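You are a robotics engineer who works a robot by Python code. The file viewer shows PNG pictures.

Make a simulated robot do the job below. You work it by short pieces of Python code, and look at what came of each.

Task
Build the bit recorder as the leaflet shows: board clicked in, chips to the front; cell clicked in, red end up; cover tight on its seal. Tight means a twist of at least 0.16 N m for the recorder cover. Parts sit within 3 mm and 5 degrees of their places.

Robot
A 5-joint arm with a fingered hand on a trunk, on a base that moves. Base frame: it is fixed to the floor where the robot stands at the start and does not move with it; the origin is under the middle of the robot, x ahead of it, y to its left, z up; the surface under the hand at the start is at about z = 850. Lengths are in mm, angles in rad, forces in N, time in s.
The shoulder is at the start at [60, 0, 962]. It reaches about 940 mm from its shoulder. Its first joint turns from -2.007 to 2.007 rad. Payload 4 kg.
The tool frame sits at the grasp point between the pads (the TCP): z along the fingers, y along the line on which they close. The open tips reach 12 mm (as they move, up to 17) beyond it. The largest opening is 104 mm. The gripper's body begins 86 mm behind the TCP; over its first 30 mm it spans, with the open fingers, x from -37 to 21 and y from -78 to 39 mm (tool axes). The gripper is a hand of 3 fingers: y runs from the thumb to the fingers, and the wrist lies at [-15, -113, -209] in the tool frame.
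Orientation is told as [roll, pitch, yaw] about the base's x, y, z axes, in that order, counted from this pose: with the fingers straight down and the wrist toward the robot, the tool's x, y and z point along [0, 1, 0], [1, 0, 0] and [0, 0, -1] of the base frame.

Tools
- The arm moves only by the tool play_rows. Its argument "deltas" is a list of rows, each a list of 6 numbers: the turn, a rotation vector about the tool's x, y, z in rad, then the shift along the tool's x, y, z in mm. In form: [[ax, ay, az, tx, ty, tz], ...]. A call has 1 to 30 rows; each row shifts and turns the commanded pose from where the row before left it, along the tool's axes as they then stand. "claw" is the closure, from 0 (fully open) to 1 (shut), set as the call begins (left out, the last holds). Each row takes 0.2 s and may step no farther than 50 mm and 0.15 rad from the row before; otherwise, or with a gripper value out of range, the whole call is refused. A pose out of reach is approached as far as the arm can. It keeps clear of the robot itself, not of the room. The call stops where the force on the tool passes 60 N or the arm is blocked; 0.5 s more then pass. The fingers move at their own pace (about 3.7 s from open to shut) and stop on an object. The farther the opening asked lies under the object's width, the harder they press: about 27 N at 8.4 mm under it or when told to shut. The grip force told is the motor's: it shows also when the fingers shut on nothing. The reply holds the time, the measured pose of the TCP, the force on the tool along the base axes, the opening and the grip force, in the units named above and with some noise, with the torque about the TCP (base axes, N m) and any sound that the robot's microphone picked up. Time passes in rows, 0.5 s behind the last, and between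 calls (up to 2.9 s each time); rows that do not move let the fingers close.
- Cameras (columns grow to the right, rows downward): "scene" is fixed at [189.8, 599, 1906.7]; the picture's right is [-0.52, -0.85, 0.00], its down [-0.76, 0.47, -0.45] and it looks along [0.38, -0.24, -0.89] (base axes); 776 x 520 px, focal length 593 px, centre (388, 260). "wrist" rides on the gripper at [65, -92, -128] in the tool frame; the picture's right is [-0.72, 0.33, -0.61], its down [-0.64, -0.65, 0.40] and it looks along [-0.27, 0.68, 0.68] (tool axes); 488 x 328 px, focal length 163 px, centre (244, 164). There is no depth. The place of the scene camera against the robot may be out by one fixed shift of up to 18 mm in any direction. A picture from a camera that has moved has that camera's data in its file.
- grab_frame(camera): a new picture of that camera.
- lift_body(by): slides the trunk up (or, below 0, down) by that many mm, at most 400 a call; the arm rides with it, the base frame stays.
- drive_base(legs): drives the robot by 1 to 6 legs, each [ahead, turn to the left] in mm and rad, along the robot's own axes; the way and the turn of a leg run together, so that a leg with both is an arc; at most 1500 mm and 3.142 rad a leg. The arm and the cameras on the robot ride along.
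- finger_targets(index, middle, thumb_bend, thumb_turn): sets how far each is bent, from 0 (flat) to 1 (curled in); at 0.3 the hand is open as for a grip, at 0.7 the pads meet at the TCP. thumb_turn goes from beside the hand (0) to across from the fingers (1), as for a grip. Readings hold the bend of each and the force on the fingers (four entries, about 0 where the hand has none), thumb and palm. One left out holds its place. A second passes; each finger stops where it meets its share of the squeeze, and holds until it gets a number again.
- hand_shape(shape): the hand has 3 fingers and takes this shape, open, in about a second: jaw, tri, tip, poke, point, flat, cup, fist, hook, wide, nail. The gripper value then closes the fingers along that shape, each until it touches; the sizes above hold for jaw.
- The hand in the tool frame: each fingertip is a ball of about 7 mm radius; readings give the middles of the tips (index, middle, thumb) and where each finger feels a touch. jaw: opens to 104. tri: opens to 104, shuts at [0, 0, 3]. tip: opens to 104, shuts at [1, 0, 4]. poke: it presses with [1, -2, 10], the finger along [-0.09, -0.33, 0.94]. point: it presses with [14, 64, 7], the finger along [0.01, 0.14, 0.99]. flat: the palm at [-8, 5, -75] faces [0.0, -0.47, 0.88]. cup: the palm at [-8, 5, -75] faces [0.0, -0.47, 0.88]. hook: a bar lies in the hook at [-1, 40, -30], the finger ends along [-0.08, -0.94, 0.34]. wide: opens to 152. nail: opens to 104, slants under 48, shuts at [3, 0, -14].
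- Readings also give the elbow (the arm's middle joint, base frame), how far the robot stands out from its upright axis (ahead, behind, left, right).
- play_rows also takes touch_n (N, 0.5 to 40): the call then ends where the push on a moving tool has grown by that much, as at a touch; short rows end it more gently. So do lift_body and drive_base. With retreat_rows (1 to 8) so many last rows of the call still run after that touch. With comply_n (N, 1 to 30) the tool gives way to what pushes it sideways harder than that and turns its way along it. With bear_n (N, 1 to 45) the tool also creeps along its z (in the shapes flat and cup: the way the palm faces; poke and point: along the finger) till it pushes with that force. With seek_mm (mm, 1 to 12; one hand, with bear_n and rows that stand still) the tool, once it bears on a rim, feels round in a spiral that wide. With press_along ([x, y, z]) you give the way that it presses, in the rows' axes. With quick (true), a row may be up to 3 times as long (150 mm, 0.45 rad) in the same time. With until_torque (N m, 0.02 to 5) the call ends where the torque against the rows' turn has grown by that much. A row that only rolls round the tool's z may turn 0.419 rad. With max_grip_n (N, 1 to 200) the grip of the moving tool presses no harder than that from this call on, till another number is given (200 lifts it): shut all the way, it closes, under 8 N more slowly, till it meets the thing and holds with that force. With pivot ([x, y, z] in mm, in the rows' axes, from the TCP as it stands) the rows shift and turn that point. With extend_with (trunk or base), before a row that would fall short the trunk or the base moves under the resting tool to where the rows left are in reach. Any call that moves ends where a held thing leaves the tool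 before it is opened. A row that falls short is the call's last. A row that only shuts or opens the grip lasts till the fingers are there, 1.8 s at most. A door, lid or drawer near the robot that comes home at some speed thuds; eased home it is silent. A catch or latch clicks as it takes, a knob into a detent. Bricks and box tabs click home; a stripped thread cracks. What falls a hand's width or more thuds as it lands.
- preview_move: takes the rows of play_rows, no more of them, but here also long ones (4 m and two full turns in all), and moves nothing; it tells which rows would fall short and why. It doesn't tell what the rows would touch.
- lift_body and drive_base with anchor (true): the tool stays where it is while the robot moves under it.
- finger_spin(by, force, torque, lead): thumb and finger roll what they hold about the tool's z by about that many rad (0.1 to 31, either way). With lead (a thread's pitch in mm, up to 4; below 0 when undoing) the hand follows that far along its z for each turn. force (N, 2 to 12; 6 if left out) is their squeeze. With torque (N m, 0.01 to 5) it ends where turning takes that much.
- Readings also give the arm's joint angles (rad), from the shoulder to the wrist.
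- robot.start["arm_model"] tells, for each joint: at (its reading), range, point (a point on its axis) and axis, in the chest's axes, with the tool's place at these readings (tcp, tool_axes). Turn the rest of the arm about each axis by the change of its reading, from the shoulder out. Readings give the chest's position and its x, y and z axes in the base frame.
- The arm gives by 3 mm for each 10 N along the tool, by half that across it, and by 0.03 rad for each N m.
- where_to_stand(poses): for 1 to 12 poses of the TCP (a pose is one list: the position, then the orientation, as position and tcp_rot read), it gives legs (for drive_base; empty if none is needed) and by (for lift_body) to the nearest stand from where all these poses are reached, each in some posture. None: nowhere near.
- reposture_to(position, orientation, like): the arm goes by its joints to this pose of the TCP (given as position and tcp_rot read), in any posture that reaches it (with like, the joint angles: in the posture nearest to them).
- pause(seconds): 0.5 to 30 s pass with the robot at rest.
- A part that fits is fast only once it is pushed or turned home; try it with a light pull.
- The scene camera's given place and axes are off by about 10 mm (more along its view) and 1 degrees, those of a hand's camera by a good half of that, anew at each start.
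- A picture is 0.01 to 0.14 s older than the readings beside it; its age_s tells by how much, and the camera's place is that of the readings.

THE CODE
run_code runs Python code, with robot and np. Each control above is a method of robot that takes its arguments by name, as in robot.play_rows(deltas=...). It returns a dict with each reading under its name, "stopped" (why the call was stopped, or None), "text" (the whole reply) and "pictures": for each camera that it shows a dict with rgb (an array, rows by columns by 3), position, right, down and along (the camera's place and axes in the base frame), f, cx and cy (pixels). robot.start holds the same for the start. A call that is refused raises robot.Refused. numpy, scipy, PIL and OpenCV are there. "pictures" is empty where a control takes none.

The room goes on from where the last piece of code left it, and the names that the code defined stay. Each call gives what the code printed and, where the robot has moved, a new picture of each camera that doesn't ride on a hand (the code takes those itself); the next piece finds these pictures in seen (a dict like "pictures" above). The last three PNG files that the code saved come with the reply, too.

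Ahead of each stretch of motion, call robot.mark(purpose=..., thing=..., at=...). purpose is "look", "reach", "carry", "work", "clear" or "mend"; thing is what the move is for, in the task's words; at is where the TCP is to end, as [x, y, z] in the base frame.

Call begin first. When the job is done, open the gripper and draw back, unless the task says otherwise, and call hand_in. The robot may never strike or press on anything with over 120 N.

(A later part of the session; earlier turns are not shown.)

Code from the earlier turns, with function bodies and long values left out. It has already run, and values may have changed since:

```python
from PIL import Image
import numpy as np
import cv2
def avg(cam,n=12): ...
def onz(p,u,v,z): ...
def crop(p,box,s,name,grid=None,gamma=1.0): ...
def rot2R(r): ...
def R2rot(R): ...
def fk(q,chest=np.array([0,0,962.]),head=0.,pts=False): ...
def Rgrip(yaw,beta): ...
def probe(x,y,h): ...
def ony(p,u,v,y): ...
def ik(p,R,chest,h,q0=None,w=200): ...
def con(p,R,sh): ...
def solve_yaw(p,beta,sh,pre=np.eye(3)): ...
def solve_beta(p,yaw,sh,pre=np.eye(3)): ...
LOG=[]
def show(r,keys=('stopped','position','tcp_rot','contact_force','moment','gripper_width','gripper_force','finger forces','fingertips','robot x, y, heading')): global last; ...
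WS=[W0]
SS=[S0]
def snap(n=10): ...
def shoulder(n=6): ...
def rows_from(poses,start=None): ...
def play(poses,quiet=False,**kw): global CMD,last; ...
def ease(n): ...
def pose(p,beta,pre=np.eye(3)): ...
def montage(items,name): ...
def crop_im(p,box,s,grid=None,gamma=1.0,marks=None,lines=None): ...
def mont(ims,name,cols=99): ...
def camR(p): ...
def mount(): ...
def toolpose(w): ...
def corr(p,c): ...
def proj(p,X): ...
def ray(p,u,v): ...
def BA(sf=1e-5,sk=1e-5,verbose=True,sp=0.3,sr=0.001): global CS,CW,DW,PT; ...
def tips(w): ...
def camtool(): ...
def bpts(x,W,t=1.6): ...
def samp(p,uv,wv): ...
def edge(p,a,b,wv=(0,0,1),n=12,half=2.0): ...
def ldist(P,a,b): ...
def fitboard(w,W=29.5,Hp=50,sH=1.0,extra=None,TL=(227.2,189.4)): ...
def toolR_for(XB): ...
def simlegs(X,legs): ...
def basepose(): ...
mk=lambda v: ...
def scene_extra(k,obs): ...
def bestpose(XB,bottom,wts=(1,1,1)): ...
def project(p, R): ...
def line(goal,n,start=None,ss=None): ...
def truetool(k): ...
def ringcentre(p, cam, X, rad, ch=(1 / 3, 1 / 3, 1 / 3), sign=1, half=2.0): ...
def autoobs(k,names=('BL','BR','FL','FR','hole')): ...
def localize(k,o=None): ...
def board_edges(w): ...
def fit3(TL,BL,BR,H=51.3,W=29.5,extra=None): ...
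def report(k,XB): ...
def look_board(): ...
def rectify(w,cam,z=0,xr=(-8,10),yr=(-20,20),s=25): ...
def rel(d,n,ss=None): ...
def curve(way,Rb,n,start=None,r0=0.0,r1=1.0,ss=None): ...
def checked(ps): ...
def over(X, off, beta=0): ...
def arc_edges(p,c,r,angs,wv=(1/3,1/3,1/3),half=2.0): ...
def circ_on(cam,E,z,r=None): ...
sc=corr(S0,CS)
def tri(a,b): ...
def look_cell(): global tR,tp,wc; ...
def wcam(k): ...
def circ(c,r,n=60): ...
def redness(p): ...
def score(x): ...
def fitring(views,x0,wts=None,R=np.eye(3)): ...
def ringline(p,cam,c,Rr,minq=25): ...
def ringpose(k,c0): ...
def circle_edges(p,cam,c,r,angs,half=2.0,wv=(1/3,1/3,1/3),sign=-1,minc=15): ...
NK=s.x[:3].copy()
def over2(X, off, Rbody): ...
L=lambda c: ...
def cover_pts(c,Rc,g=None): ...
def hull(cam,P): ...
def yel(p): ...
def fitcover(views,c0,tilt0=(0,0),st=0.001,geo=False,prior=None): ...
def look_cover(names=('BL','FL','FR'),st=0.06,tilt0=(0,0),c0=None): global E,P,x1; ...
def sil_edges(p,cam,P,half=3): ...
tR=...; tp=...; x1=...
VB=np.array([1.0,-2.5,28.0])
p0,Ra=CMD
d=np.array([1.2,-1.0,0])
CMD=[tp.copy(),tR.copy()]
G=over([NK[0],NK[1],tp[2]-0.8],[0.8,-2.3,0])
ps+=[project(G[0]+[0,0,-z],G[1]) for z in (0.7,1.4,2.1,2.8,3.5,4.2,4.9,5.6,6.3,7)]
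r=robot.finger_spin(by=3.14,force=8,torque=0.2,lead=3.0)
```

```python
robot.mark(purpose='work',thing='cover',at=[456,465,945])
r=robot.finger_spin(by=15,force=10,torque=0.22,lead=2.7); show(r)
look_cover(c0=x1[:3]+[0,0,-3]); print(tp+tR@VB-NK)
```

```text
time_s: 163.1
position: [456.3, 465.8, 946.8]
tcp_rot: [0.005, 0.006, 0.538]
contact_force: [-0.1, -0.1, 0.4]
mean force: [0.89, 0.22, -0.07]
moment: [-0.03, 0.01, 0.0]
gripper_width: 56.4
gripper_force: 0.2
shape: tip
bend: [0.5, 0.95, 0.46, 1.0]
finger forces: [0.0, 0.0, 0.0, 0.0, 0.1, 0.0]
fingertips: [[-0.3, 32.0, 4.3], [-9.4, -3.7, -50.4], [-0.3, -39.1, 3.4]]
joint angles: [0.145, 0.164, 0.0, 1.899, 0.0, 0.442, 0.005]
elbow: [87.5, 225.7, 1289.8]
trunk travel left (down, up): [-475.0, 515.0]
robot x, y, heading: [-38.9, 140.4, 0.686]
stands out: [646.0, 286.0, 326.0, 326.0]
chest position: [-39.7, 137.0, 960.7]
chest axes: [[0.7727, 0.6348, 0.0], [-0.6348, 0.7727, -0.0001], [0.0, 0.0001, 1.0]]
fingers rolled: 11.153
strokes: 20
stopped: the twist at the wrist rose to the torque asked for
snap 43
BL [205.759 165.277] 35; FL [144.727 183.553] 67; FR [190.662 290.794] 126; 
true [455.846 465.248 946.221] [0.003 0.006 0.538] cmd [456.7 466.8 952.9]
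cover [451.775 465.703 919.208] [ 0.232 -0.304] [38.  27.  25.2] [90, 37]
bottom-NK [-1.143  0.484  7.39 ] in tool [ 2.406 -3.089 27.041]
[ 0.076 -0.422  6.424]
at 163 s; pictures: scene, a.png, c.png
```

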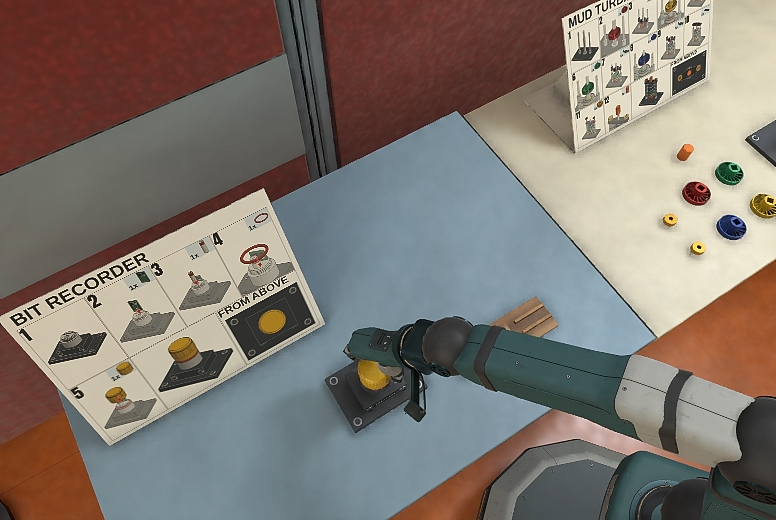

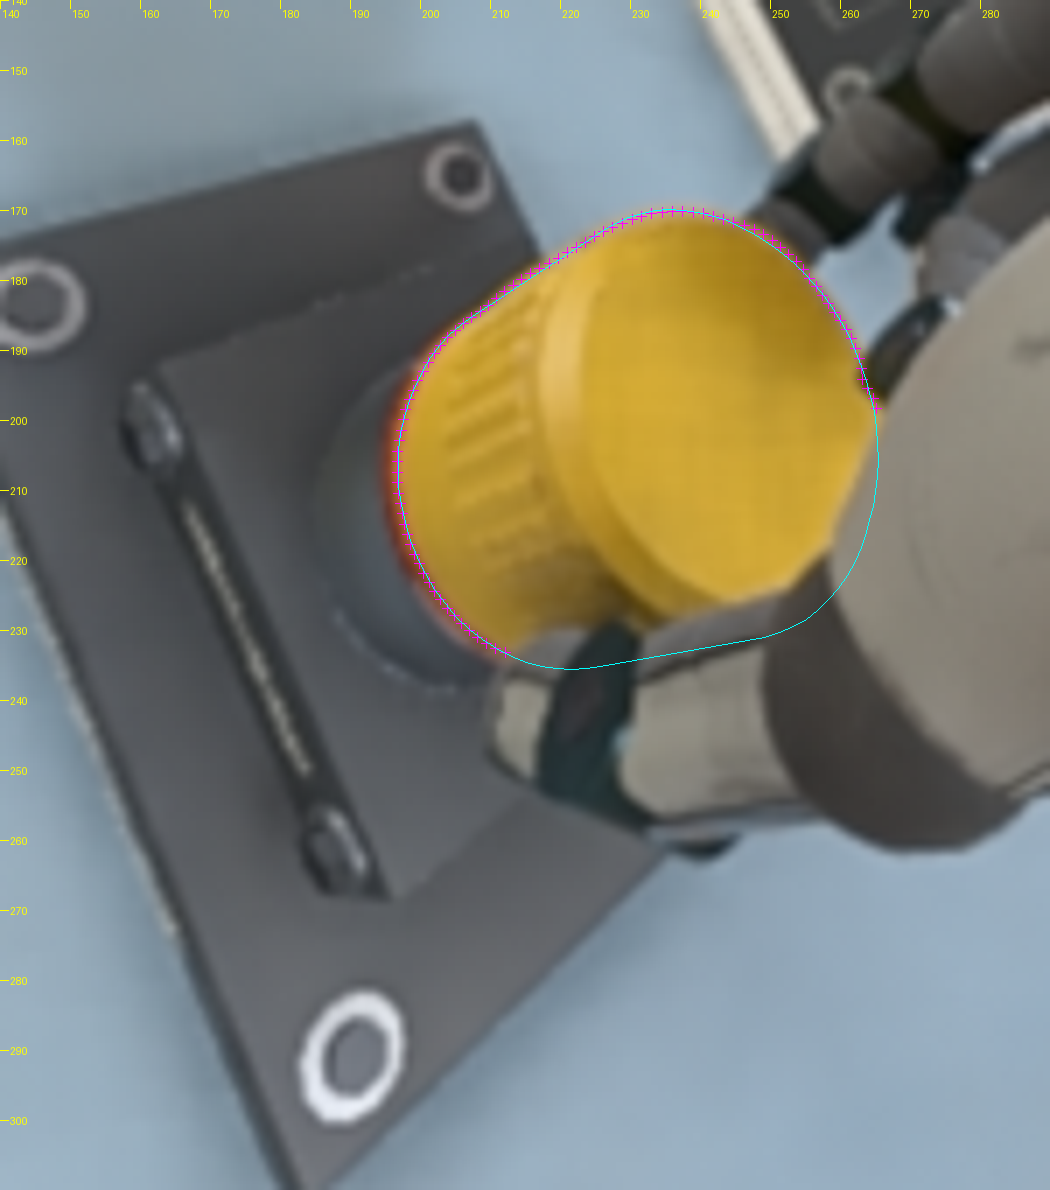

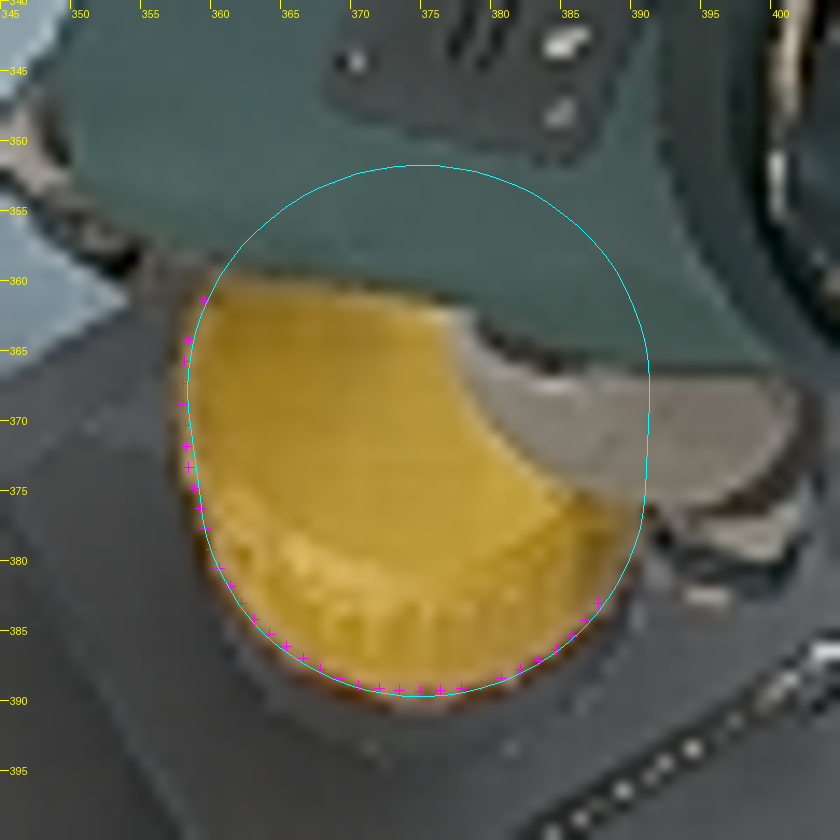

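```python
def cover_z(kk,z0):
    x,_,_=fitcover([(WS[kk],wcam(kk)),(SS[kk],sc)],[NK[0],NK[1],z0],geo=True,prior=lambda y:(y[:2]-NK[:2])/0.02); return x
for kk,z0 in ((41,923),(42,922),(43,917)): cover_z(kk,z0)
print('moment bias',np.mean([l['moment'] for l in LOG if max(l['finger forces'])<0.5],0))
CMD=[tp.copy(),tR.copy()]; POFF=np.array([1.2,-2.2,3.5]); C=np.array([NK[0],NK[1],tp[2]-3.5])
G=over(C,POFF,0.003)
robot.mark(purpose='work',thing='cover',at=G[0].tolist())
play([G]*5,claw=1.0,max_grip_n=15)
ps=[over(C,POFF,np.radians(b)) for b in np.arange(0.6,3.1,0.4)]; ps+=ps[-1:]*3
play(ps,until_torque=0.28)
look_cover(c0=x1[:3])
```

```text
cover [452.917 465.222 923.835] [-0.002 -0.003] [36.485 27.726 26.931] [88, 36]
cover [452.917 465.221 922.253] [ 0.003 -0.005] [38.032 27.593 25.455] [95, 36]
cover [452.918 465.223 917.397] [-0.005 -0.003] [37.401 27.49  26.903] [90, 37]
moment bias [-0.001  0.001  0.002]
time_s: 164.8 | position: [456.5, 466.0, 947.2] | tcp_rot: [0.001, -0.003, 0.541] | contact_force: [0.1, 0.2, -0.4] | mean force: [0.04, 0.15, -0.08] | moment: [-0.02, 0.04, -0.01] | gripper_width: 45.6 | gripper_force: 14.9 | bend: [0.54, 0.98, 0.51, 1.0] | finger forces: [13.8, 0.0, 0.1, 0.0, 13.7, 0.0] | fingertips: [[-1.2, 26.3, 4.0], [-8.9, -3.5, -55.2], [0.3, -35.3, 2.8]] | touch: [[0.0, 22.7, 4.1], -, [-0.7, -29.8, 3.4]] | joint angles: [0.145, 0.159, 0.0, 1.908, 0.0, 0.428, 0.003] | joints allow a turn about the tool's z of: [0.0, 0.0] | chest position: [-39.6, 137.1, 960.7]
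  err [1.073 0.685 0.982] [-0.    -0.004 -0.   ]
time_s: 167.0 | position: [455.2, 465.7, 947.0] | tcp_rot: [0.05, -0.004, 0.476] | contact_force: [2.9, -0.4, 0.1] | mean force: [3.4, 0.21, 0.03] | moment: [-0.02, 0.01, 0.13] | gripper_width: 44.8 | gripper_force: 14.9 | bend: [0.54, 1.0, 0.51, 1.0] | finger forces: [16.2, 0.0, 0.0, 0.0, 13.0, 0.0] | fingertips: [[-1.2, 26.3, 4.0], [-8.9, -1.9, -59.4], [-3.2, -34.4, 3.6]] | touch: [[-0.5, 23.1, 3.3], -, [-3.4, -28.8, 3.2]] | joint angles: [0.147, 0.154, 0.0, 1.916, 0.0, 0.422, 0.08] | joints allow a turn about the tool's z of: [0.0, 0.0] | chest position: [-39.2, 137.1, 960.7]
  err [-0.305  0.716  0.846] [-0.    -0.005  0.006]
snap 44
BL [204.561 167.572] 41; FL [145.084 191.   ] 67; FR [199.194 292.995] 124; 
true [455.046 466.051 946.625] [ 0.049 -0.003  0.476] cmd [455.505 464.984 946.154]
cover [451.685 465.525 919.342] [-0.08  0.35] [38.  27.  25.2] [90, 37]
bottom-NK [-1.233  0.306  7.525] in tool [-0.253 -3.31  27.292]
at 167 s; pictures: scene, a.png, c.png
```

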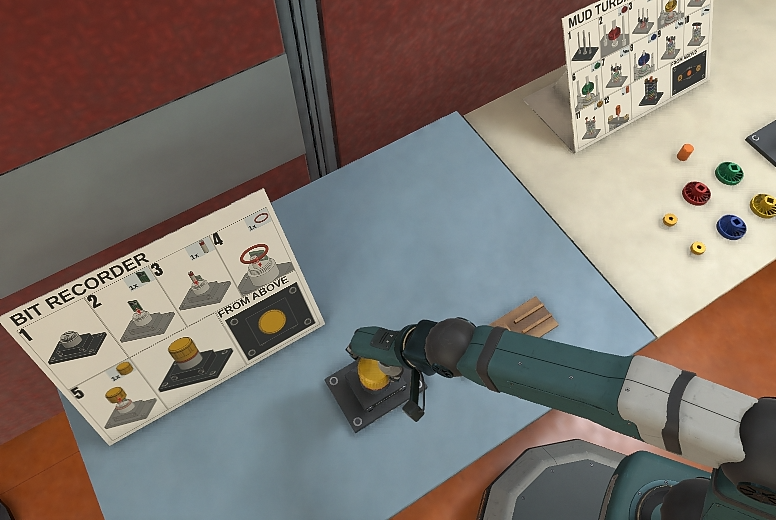

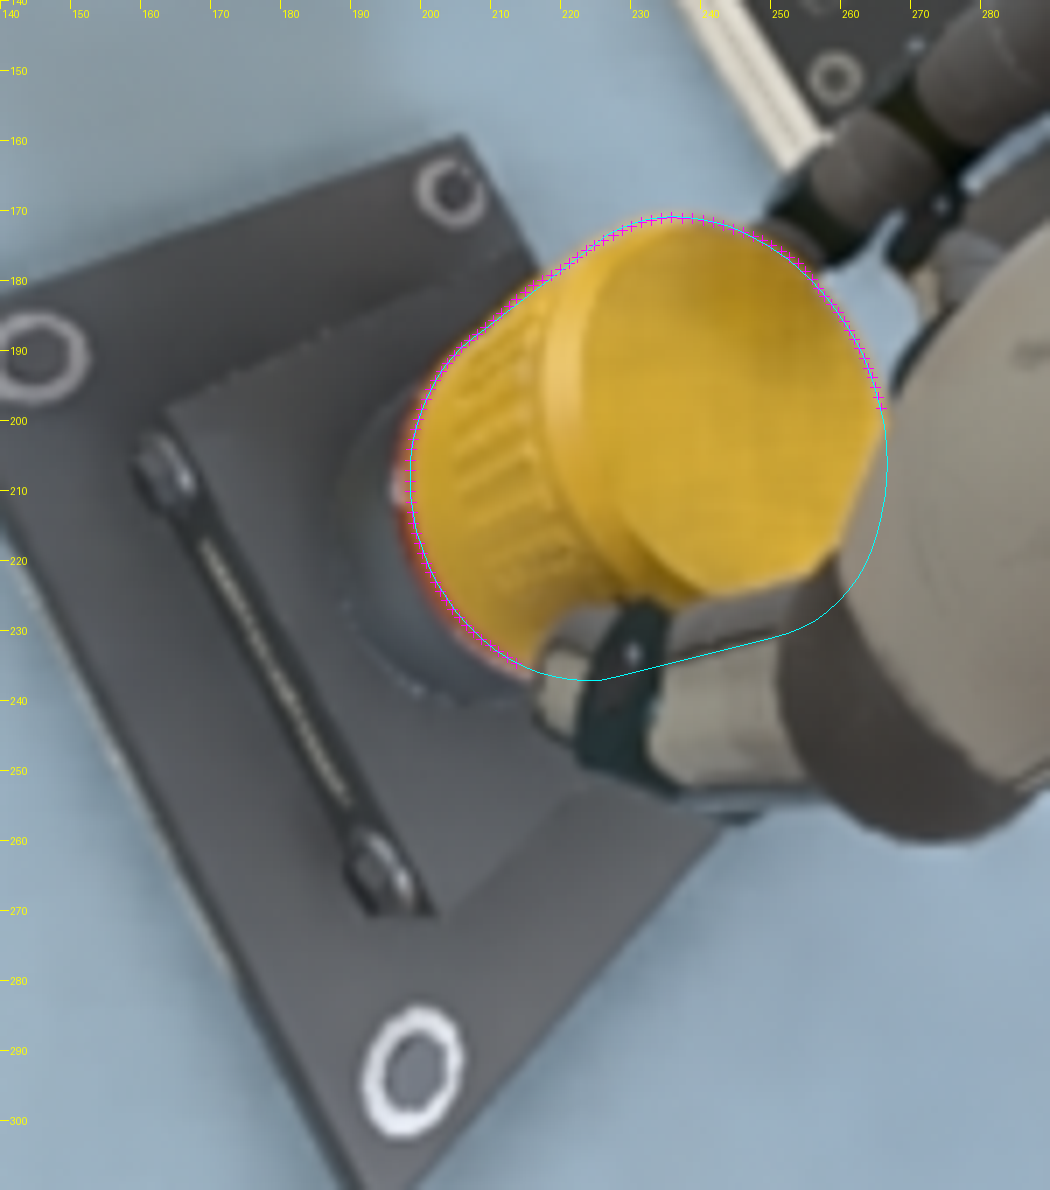

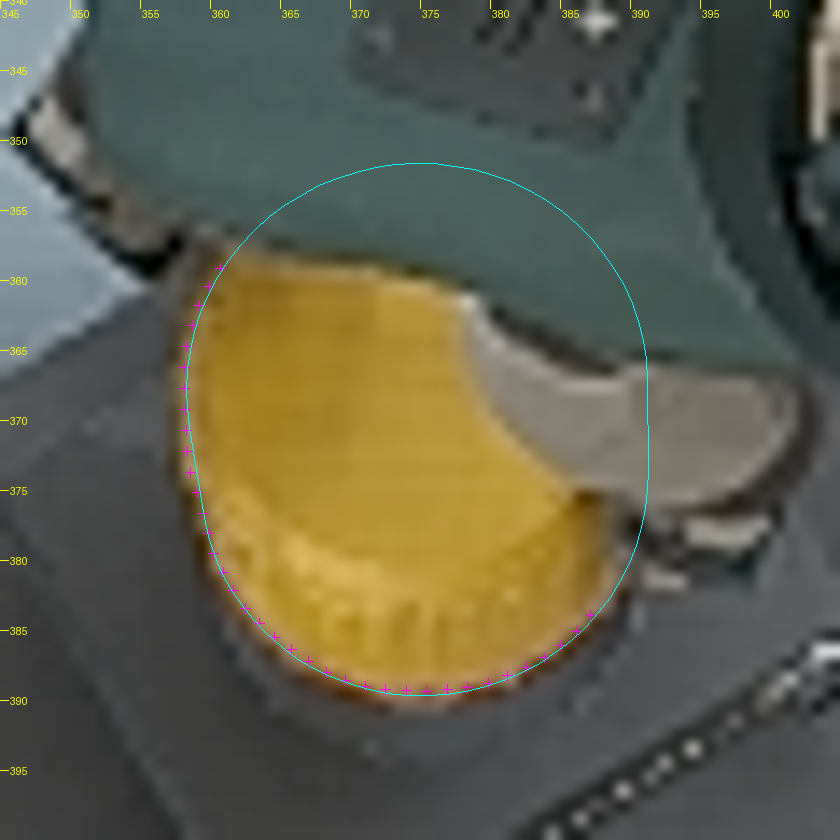

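```python
ps=[over(C+np.array([0.7,0.2,0])*(b-3)/2.8,POFF,np.radians(b)) for b in np.arange(3.4,5.9,0.4)]; ps+=ps[-1:]*3
play(ps,until_torque=0.16)
look_cover(c0=x1[:3])
def unwrap(kk,z0=917.3):
    th=np.radians(np.arange(90,215,0.25)); zs=np.arange(30,6,-0.25); T,Z=np.meshgrid(th,zs)
    Pw=np.stack([NK[0]+27.5*np.cos(T),NK[1]+27.5*np.sin(T),z0+Z],-1); a=samp(WS[kk],proj(wcam(kk),Pw),(.5,.5,0)); a=a-cv2.GaussianBlur(a,(0,0),20)
    return Image.fromarray(np.clip(128+a*8,0,255).astype(np.uint8)).resize((1000,192)).convert('RGB')
mont([unwrap(i) for i in (43,44,45)]+[(lambda L:(mont(L,'/tmp/m.png'),Image.open('/tmp/m.png').copy())[1])([crop_im(SS[i],(355,360,395,395),9) for i in (43,44,45)])],'b.png',1)
```

```text
time_s: 169.2 | position: [455.6, 466.2, 947.1] | tcp_rot: [0.092, -0.004, 0.418] | contact_force: [2.8, -5.1, 0.1] | moment: [-0.05, -0.03, 0.23] | gripper_width: 44.5 | gripper_force: 15.3 | bend: [0.54, 1.0, 0.51, 1.0] | finger forces: [14.6, 0.1, 0.0, 0.0, 13.8, 0.0] | fingertips: [[0.0, 27.0, 3.3], [-8.9, -1.9, -59.4], [-3.2, -34.4, 3.6]] | touch: [[-0.2, 23.8, 3.8], -, [-2.4, -29.8, 3.3]] | joint angles: [0.15, 0.152, 0.0, 1.923, 0.0, 0.412, 0.148] | joints allow a turn about the tool's z of: [0.0, 0.0] | chest position: [-39.3, 136.6, 960.7] | stopped in row 7: the torque grew by the amount asked; the commanded pose is now the measured one
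  err [-0.647  1.349  1.018] [-0.007 -0.007  0.018]
snap 45
BL [203.304 169.429] 46; FL [145.135 197.656] 67; FR [206.44  294.511] 127; 
true [455.336 466.576 946.785] [ 0.091 -0.004  0.419] cmd [455.6 466.2 947.1]
cover [451.668 465.509 919.299] [-0.415  0.802] [38.  27.  25.2] [88, 39]
bottom-NK [-1.25   0.29   7.482] in tool [-1.971 -3.899 27.404]
at 169 s; pictures: scene, c.png, m.png, b.png
```

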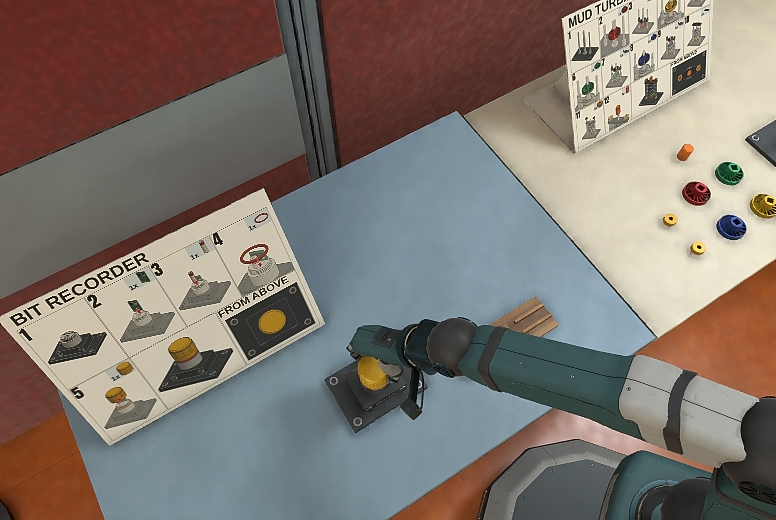

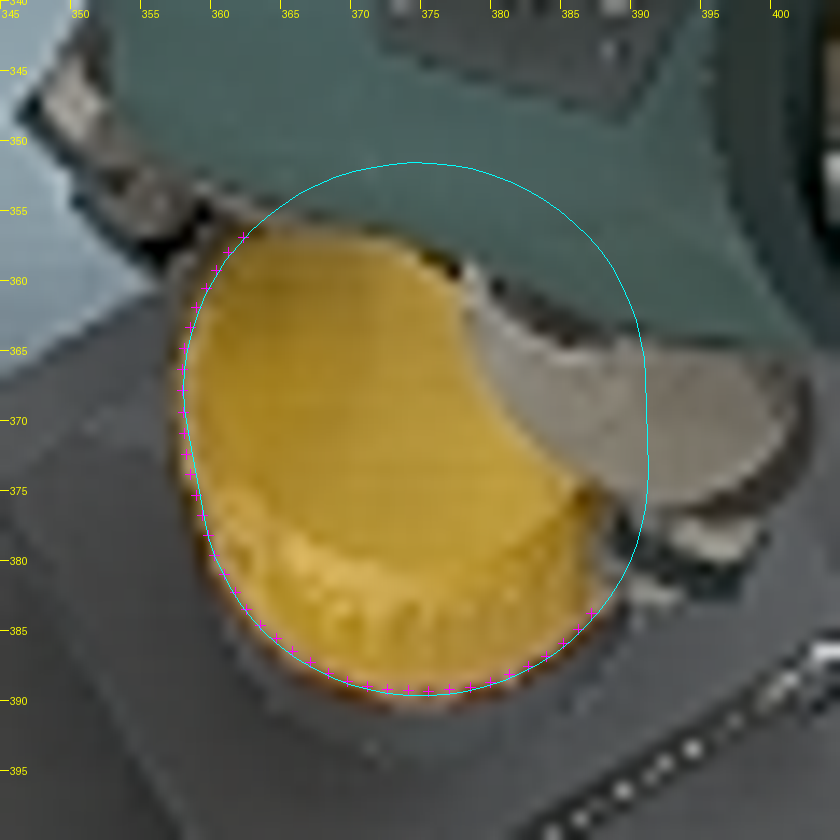

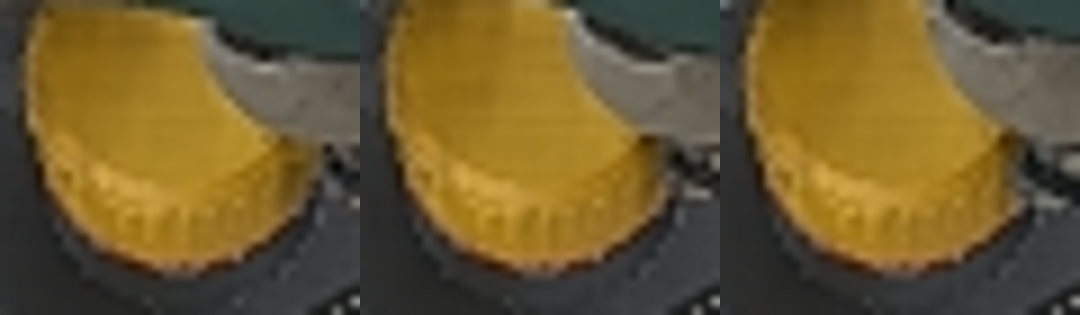

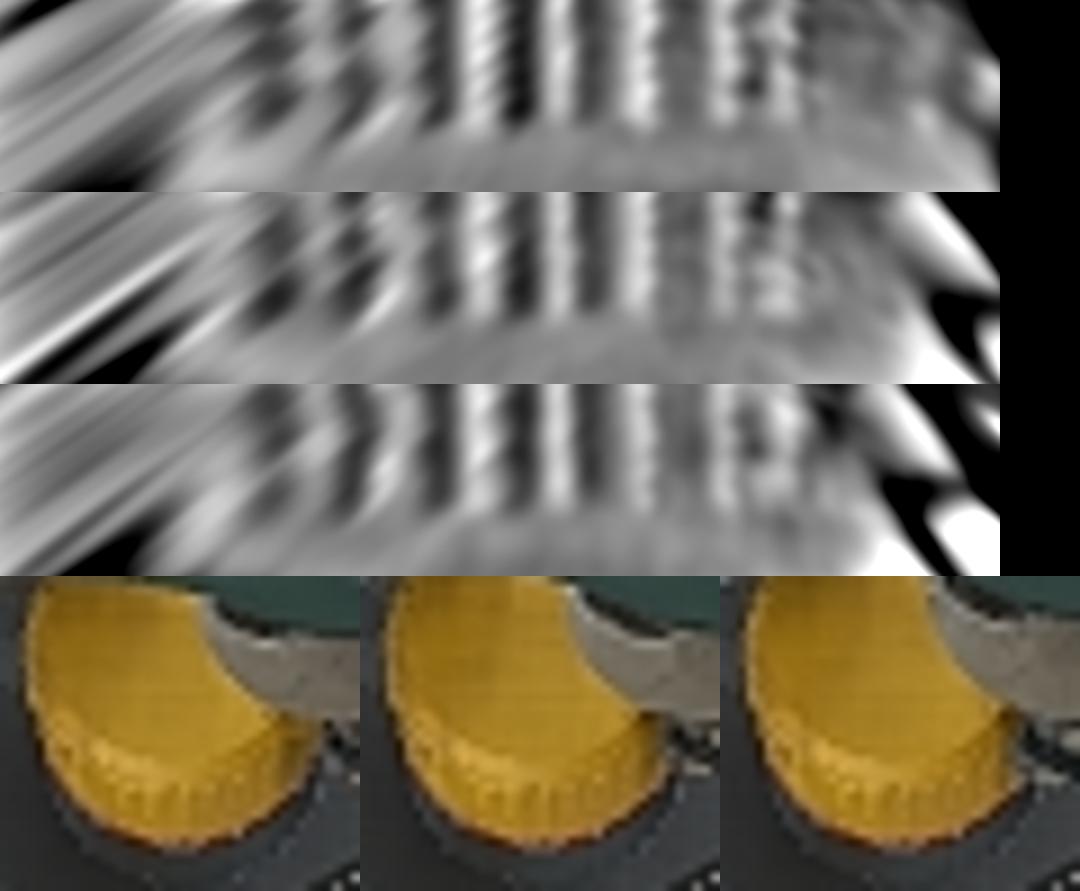

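```python
p0,Ra=CMD
ps=[project(p0+[0,0,z],Ra) for z in (0,0,0.5)]
G=pose([440,320,1000],0)
ps+=curve([p0+[0,0,14],p0+[0,0,30],[450,420,995],G[0]],G[1],11,start=ps[-1],r0=0.2)
if checked(ps):
    robot.mark(purpose='clear',thing='cover',at=G[0].tolist())
    play(ps,claw=0.0)
w,s=snap(); k=len(WS)-1
crop_im(w,(0,0,488,328),3,20).save('a.png')
u,v=proj(wcam(k),NK+[0,0,10]).astype(int)
crop_im(w,(max(0,u-55),max(0,v-45),u+55,v+45),10,5,0.9).save('b.png')
crop_im(s,(310,280,570,445),5,20).save('c.png')
print([(l['time_s'],l['heard']) for l in LOG if l.get('heard')])
```

```text
preview True 0.027 28.7
time_s: 174.1 | position: [440.8, 321.9, 999.5] | tcp_rot: [-0.001, 0.0, 0.292] | contact_force: [0.4, 0.2, -0.5] | moment: [0.02, 0.02, 0.04] | gripper_width: 92.8 | gripper_force: 0.1 | bend: [0.31, 0.93, 0.33, 0.97] | finger forces: [0.0, 0.0, 0.1, 0.1, 0.1, 0.0] | fingertips: [[-0.1, 57.4, 1.6], [-9.0, -3.5, -47.3], [-0.6, -59.7, 2.3]] | joint angles: [0.398, -0.112, 0.0, 2.058, 0.0, 0.55, 0.0] | joints allow a turn about the tool's z of: [0.0, 0.0] | chest position: [-39.6, 137.0, 960.7]
  err [ 0.8  1.9 -0.5] [-0.001 -0.     0.003]
snap 46
[(45.4, 'snap'), (73.7, 'snap')]
at 176 s; pictures: scene, a.png, b.png, c.png
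```

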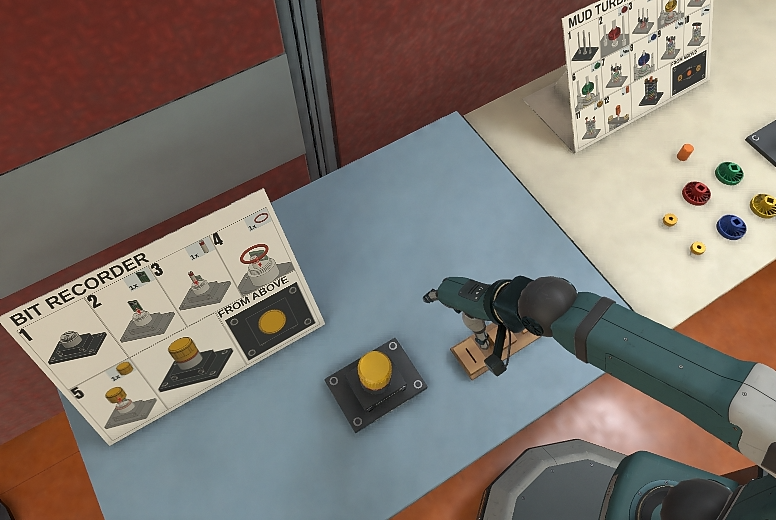

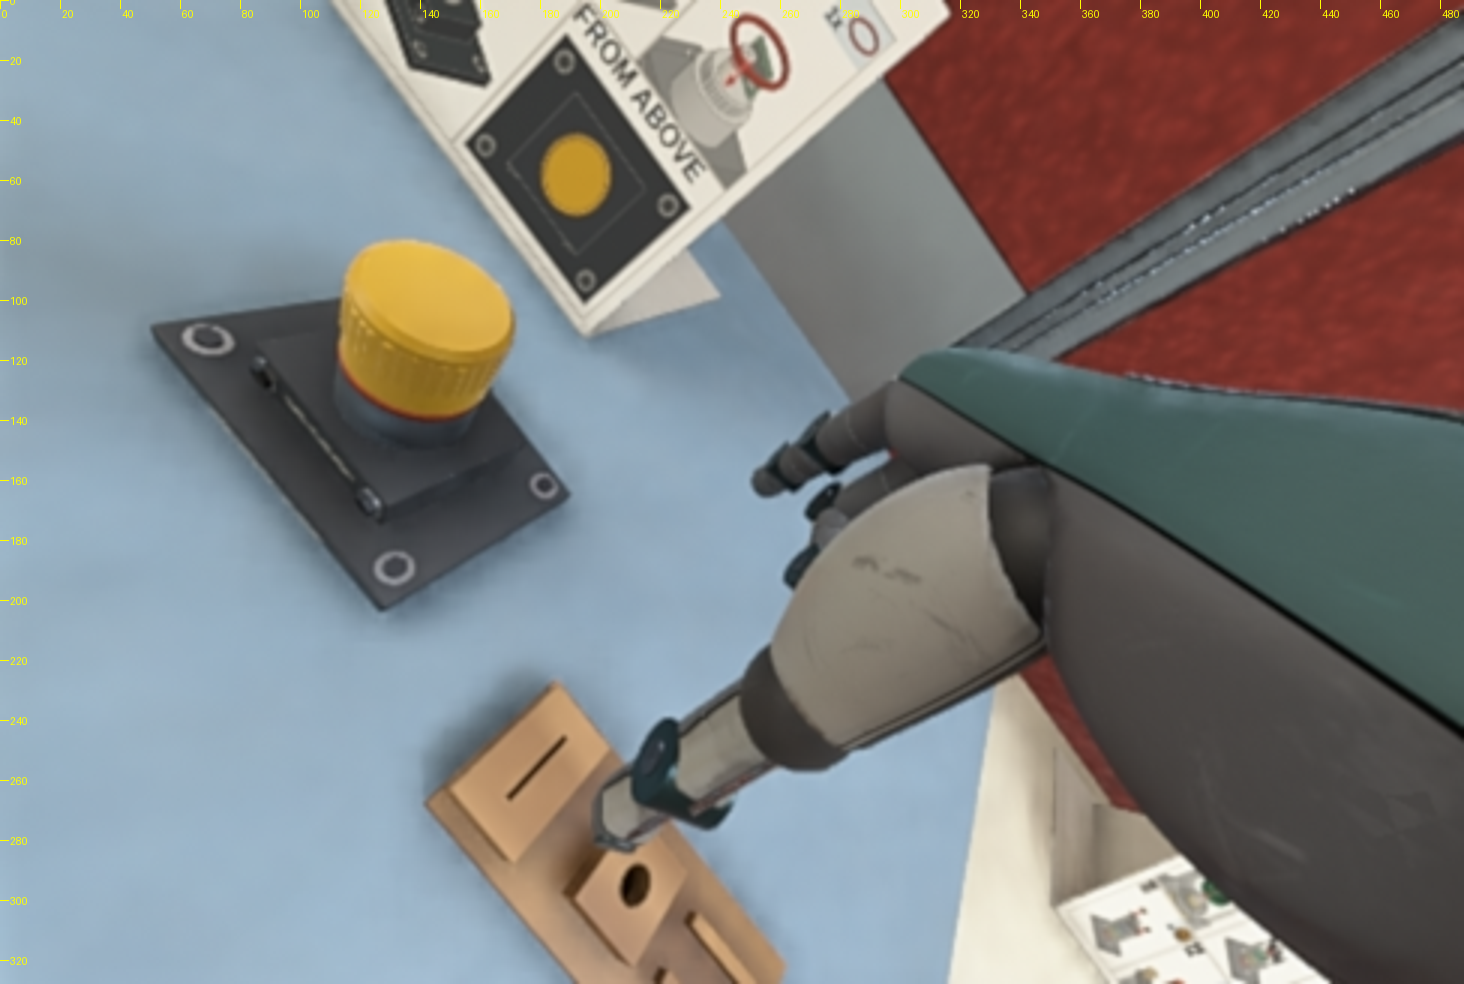

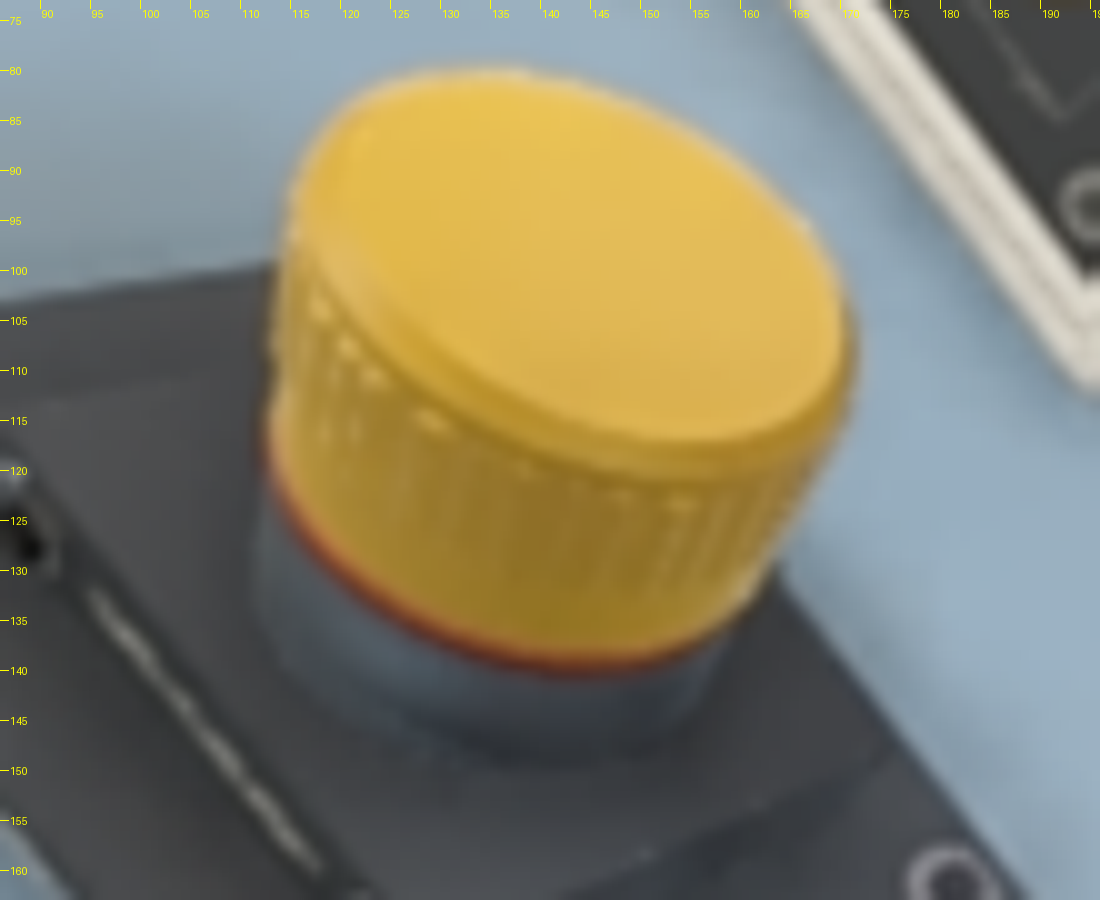

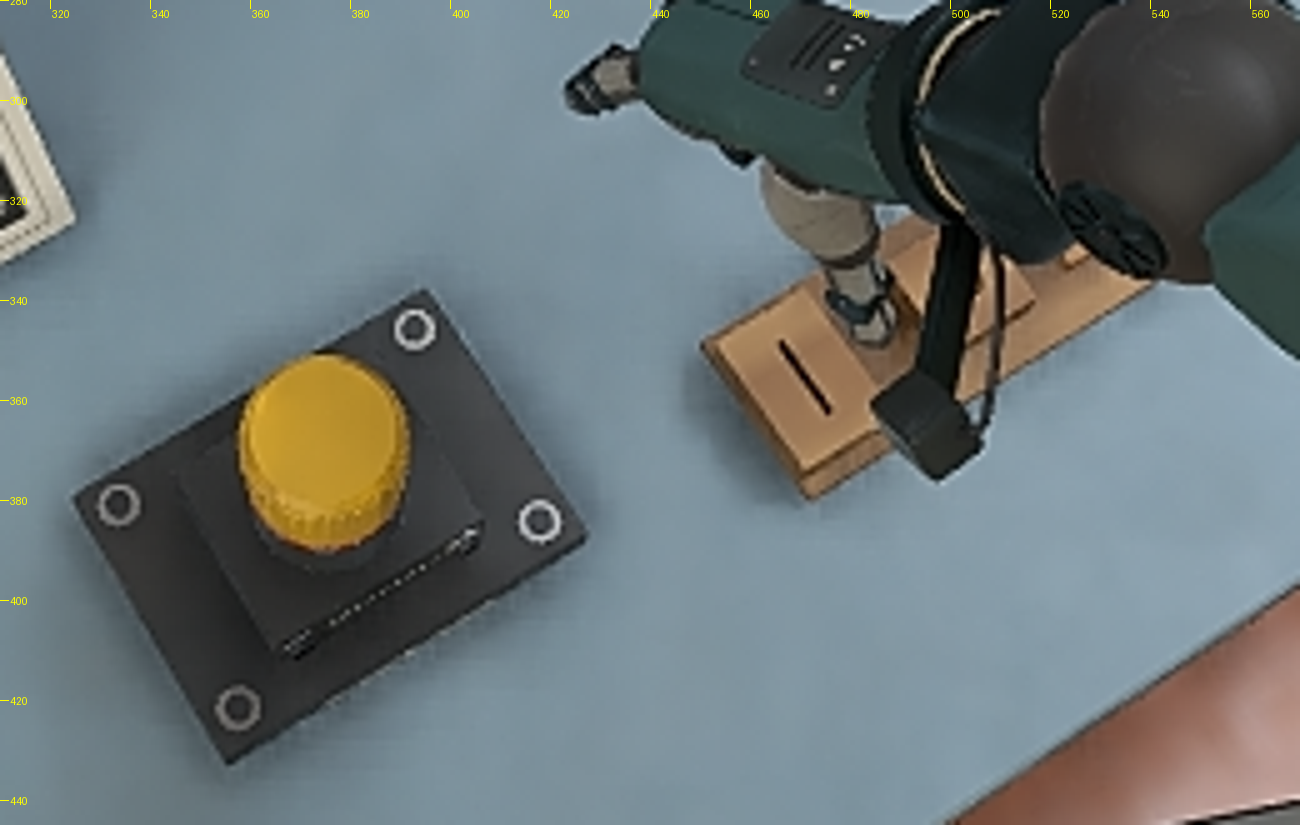

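Request:
hand_in()

```text
Handed in.
```

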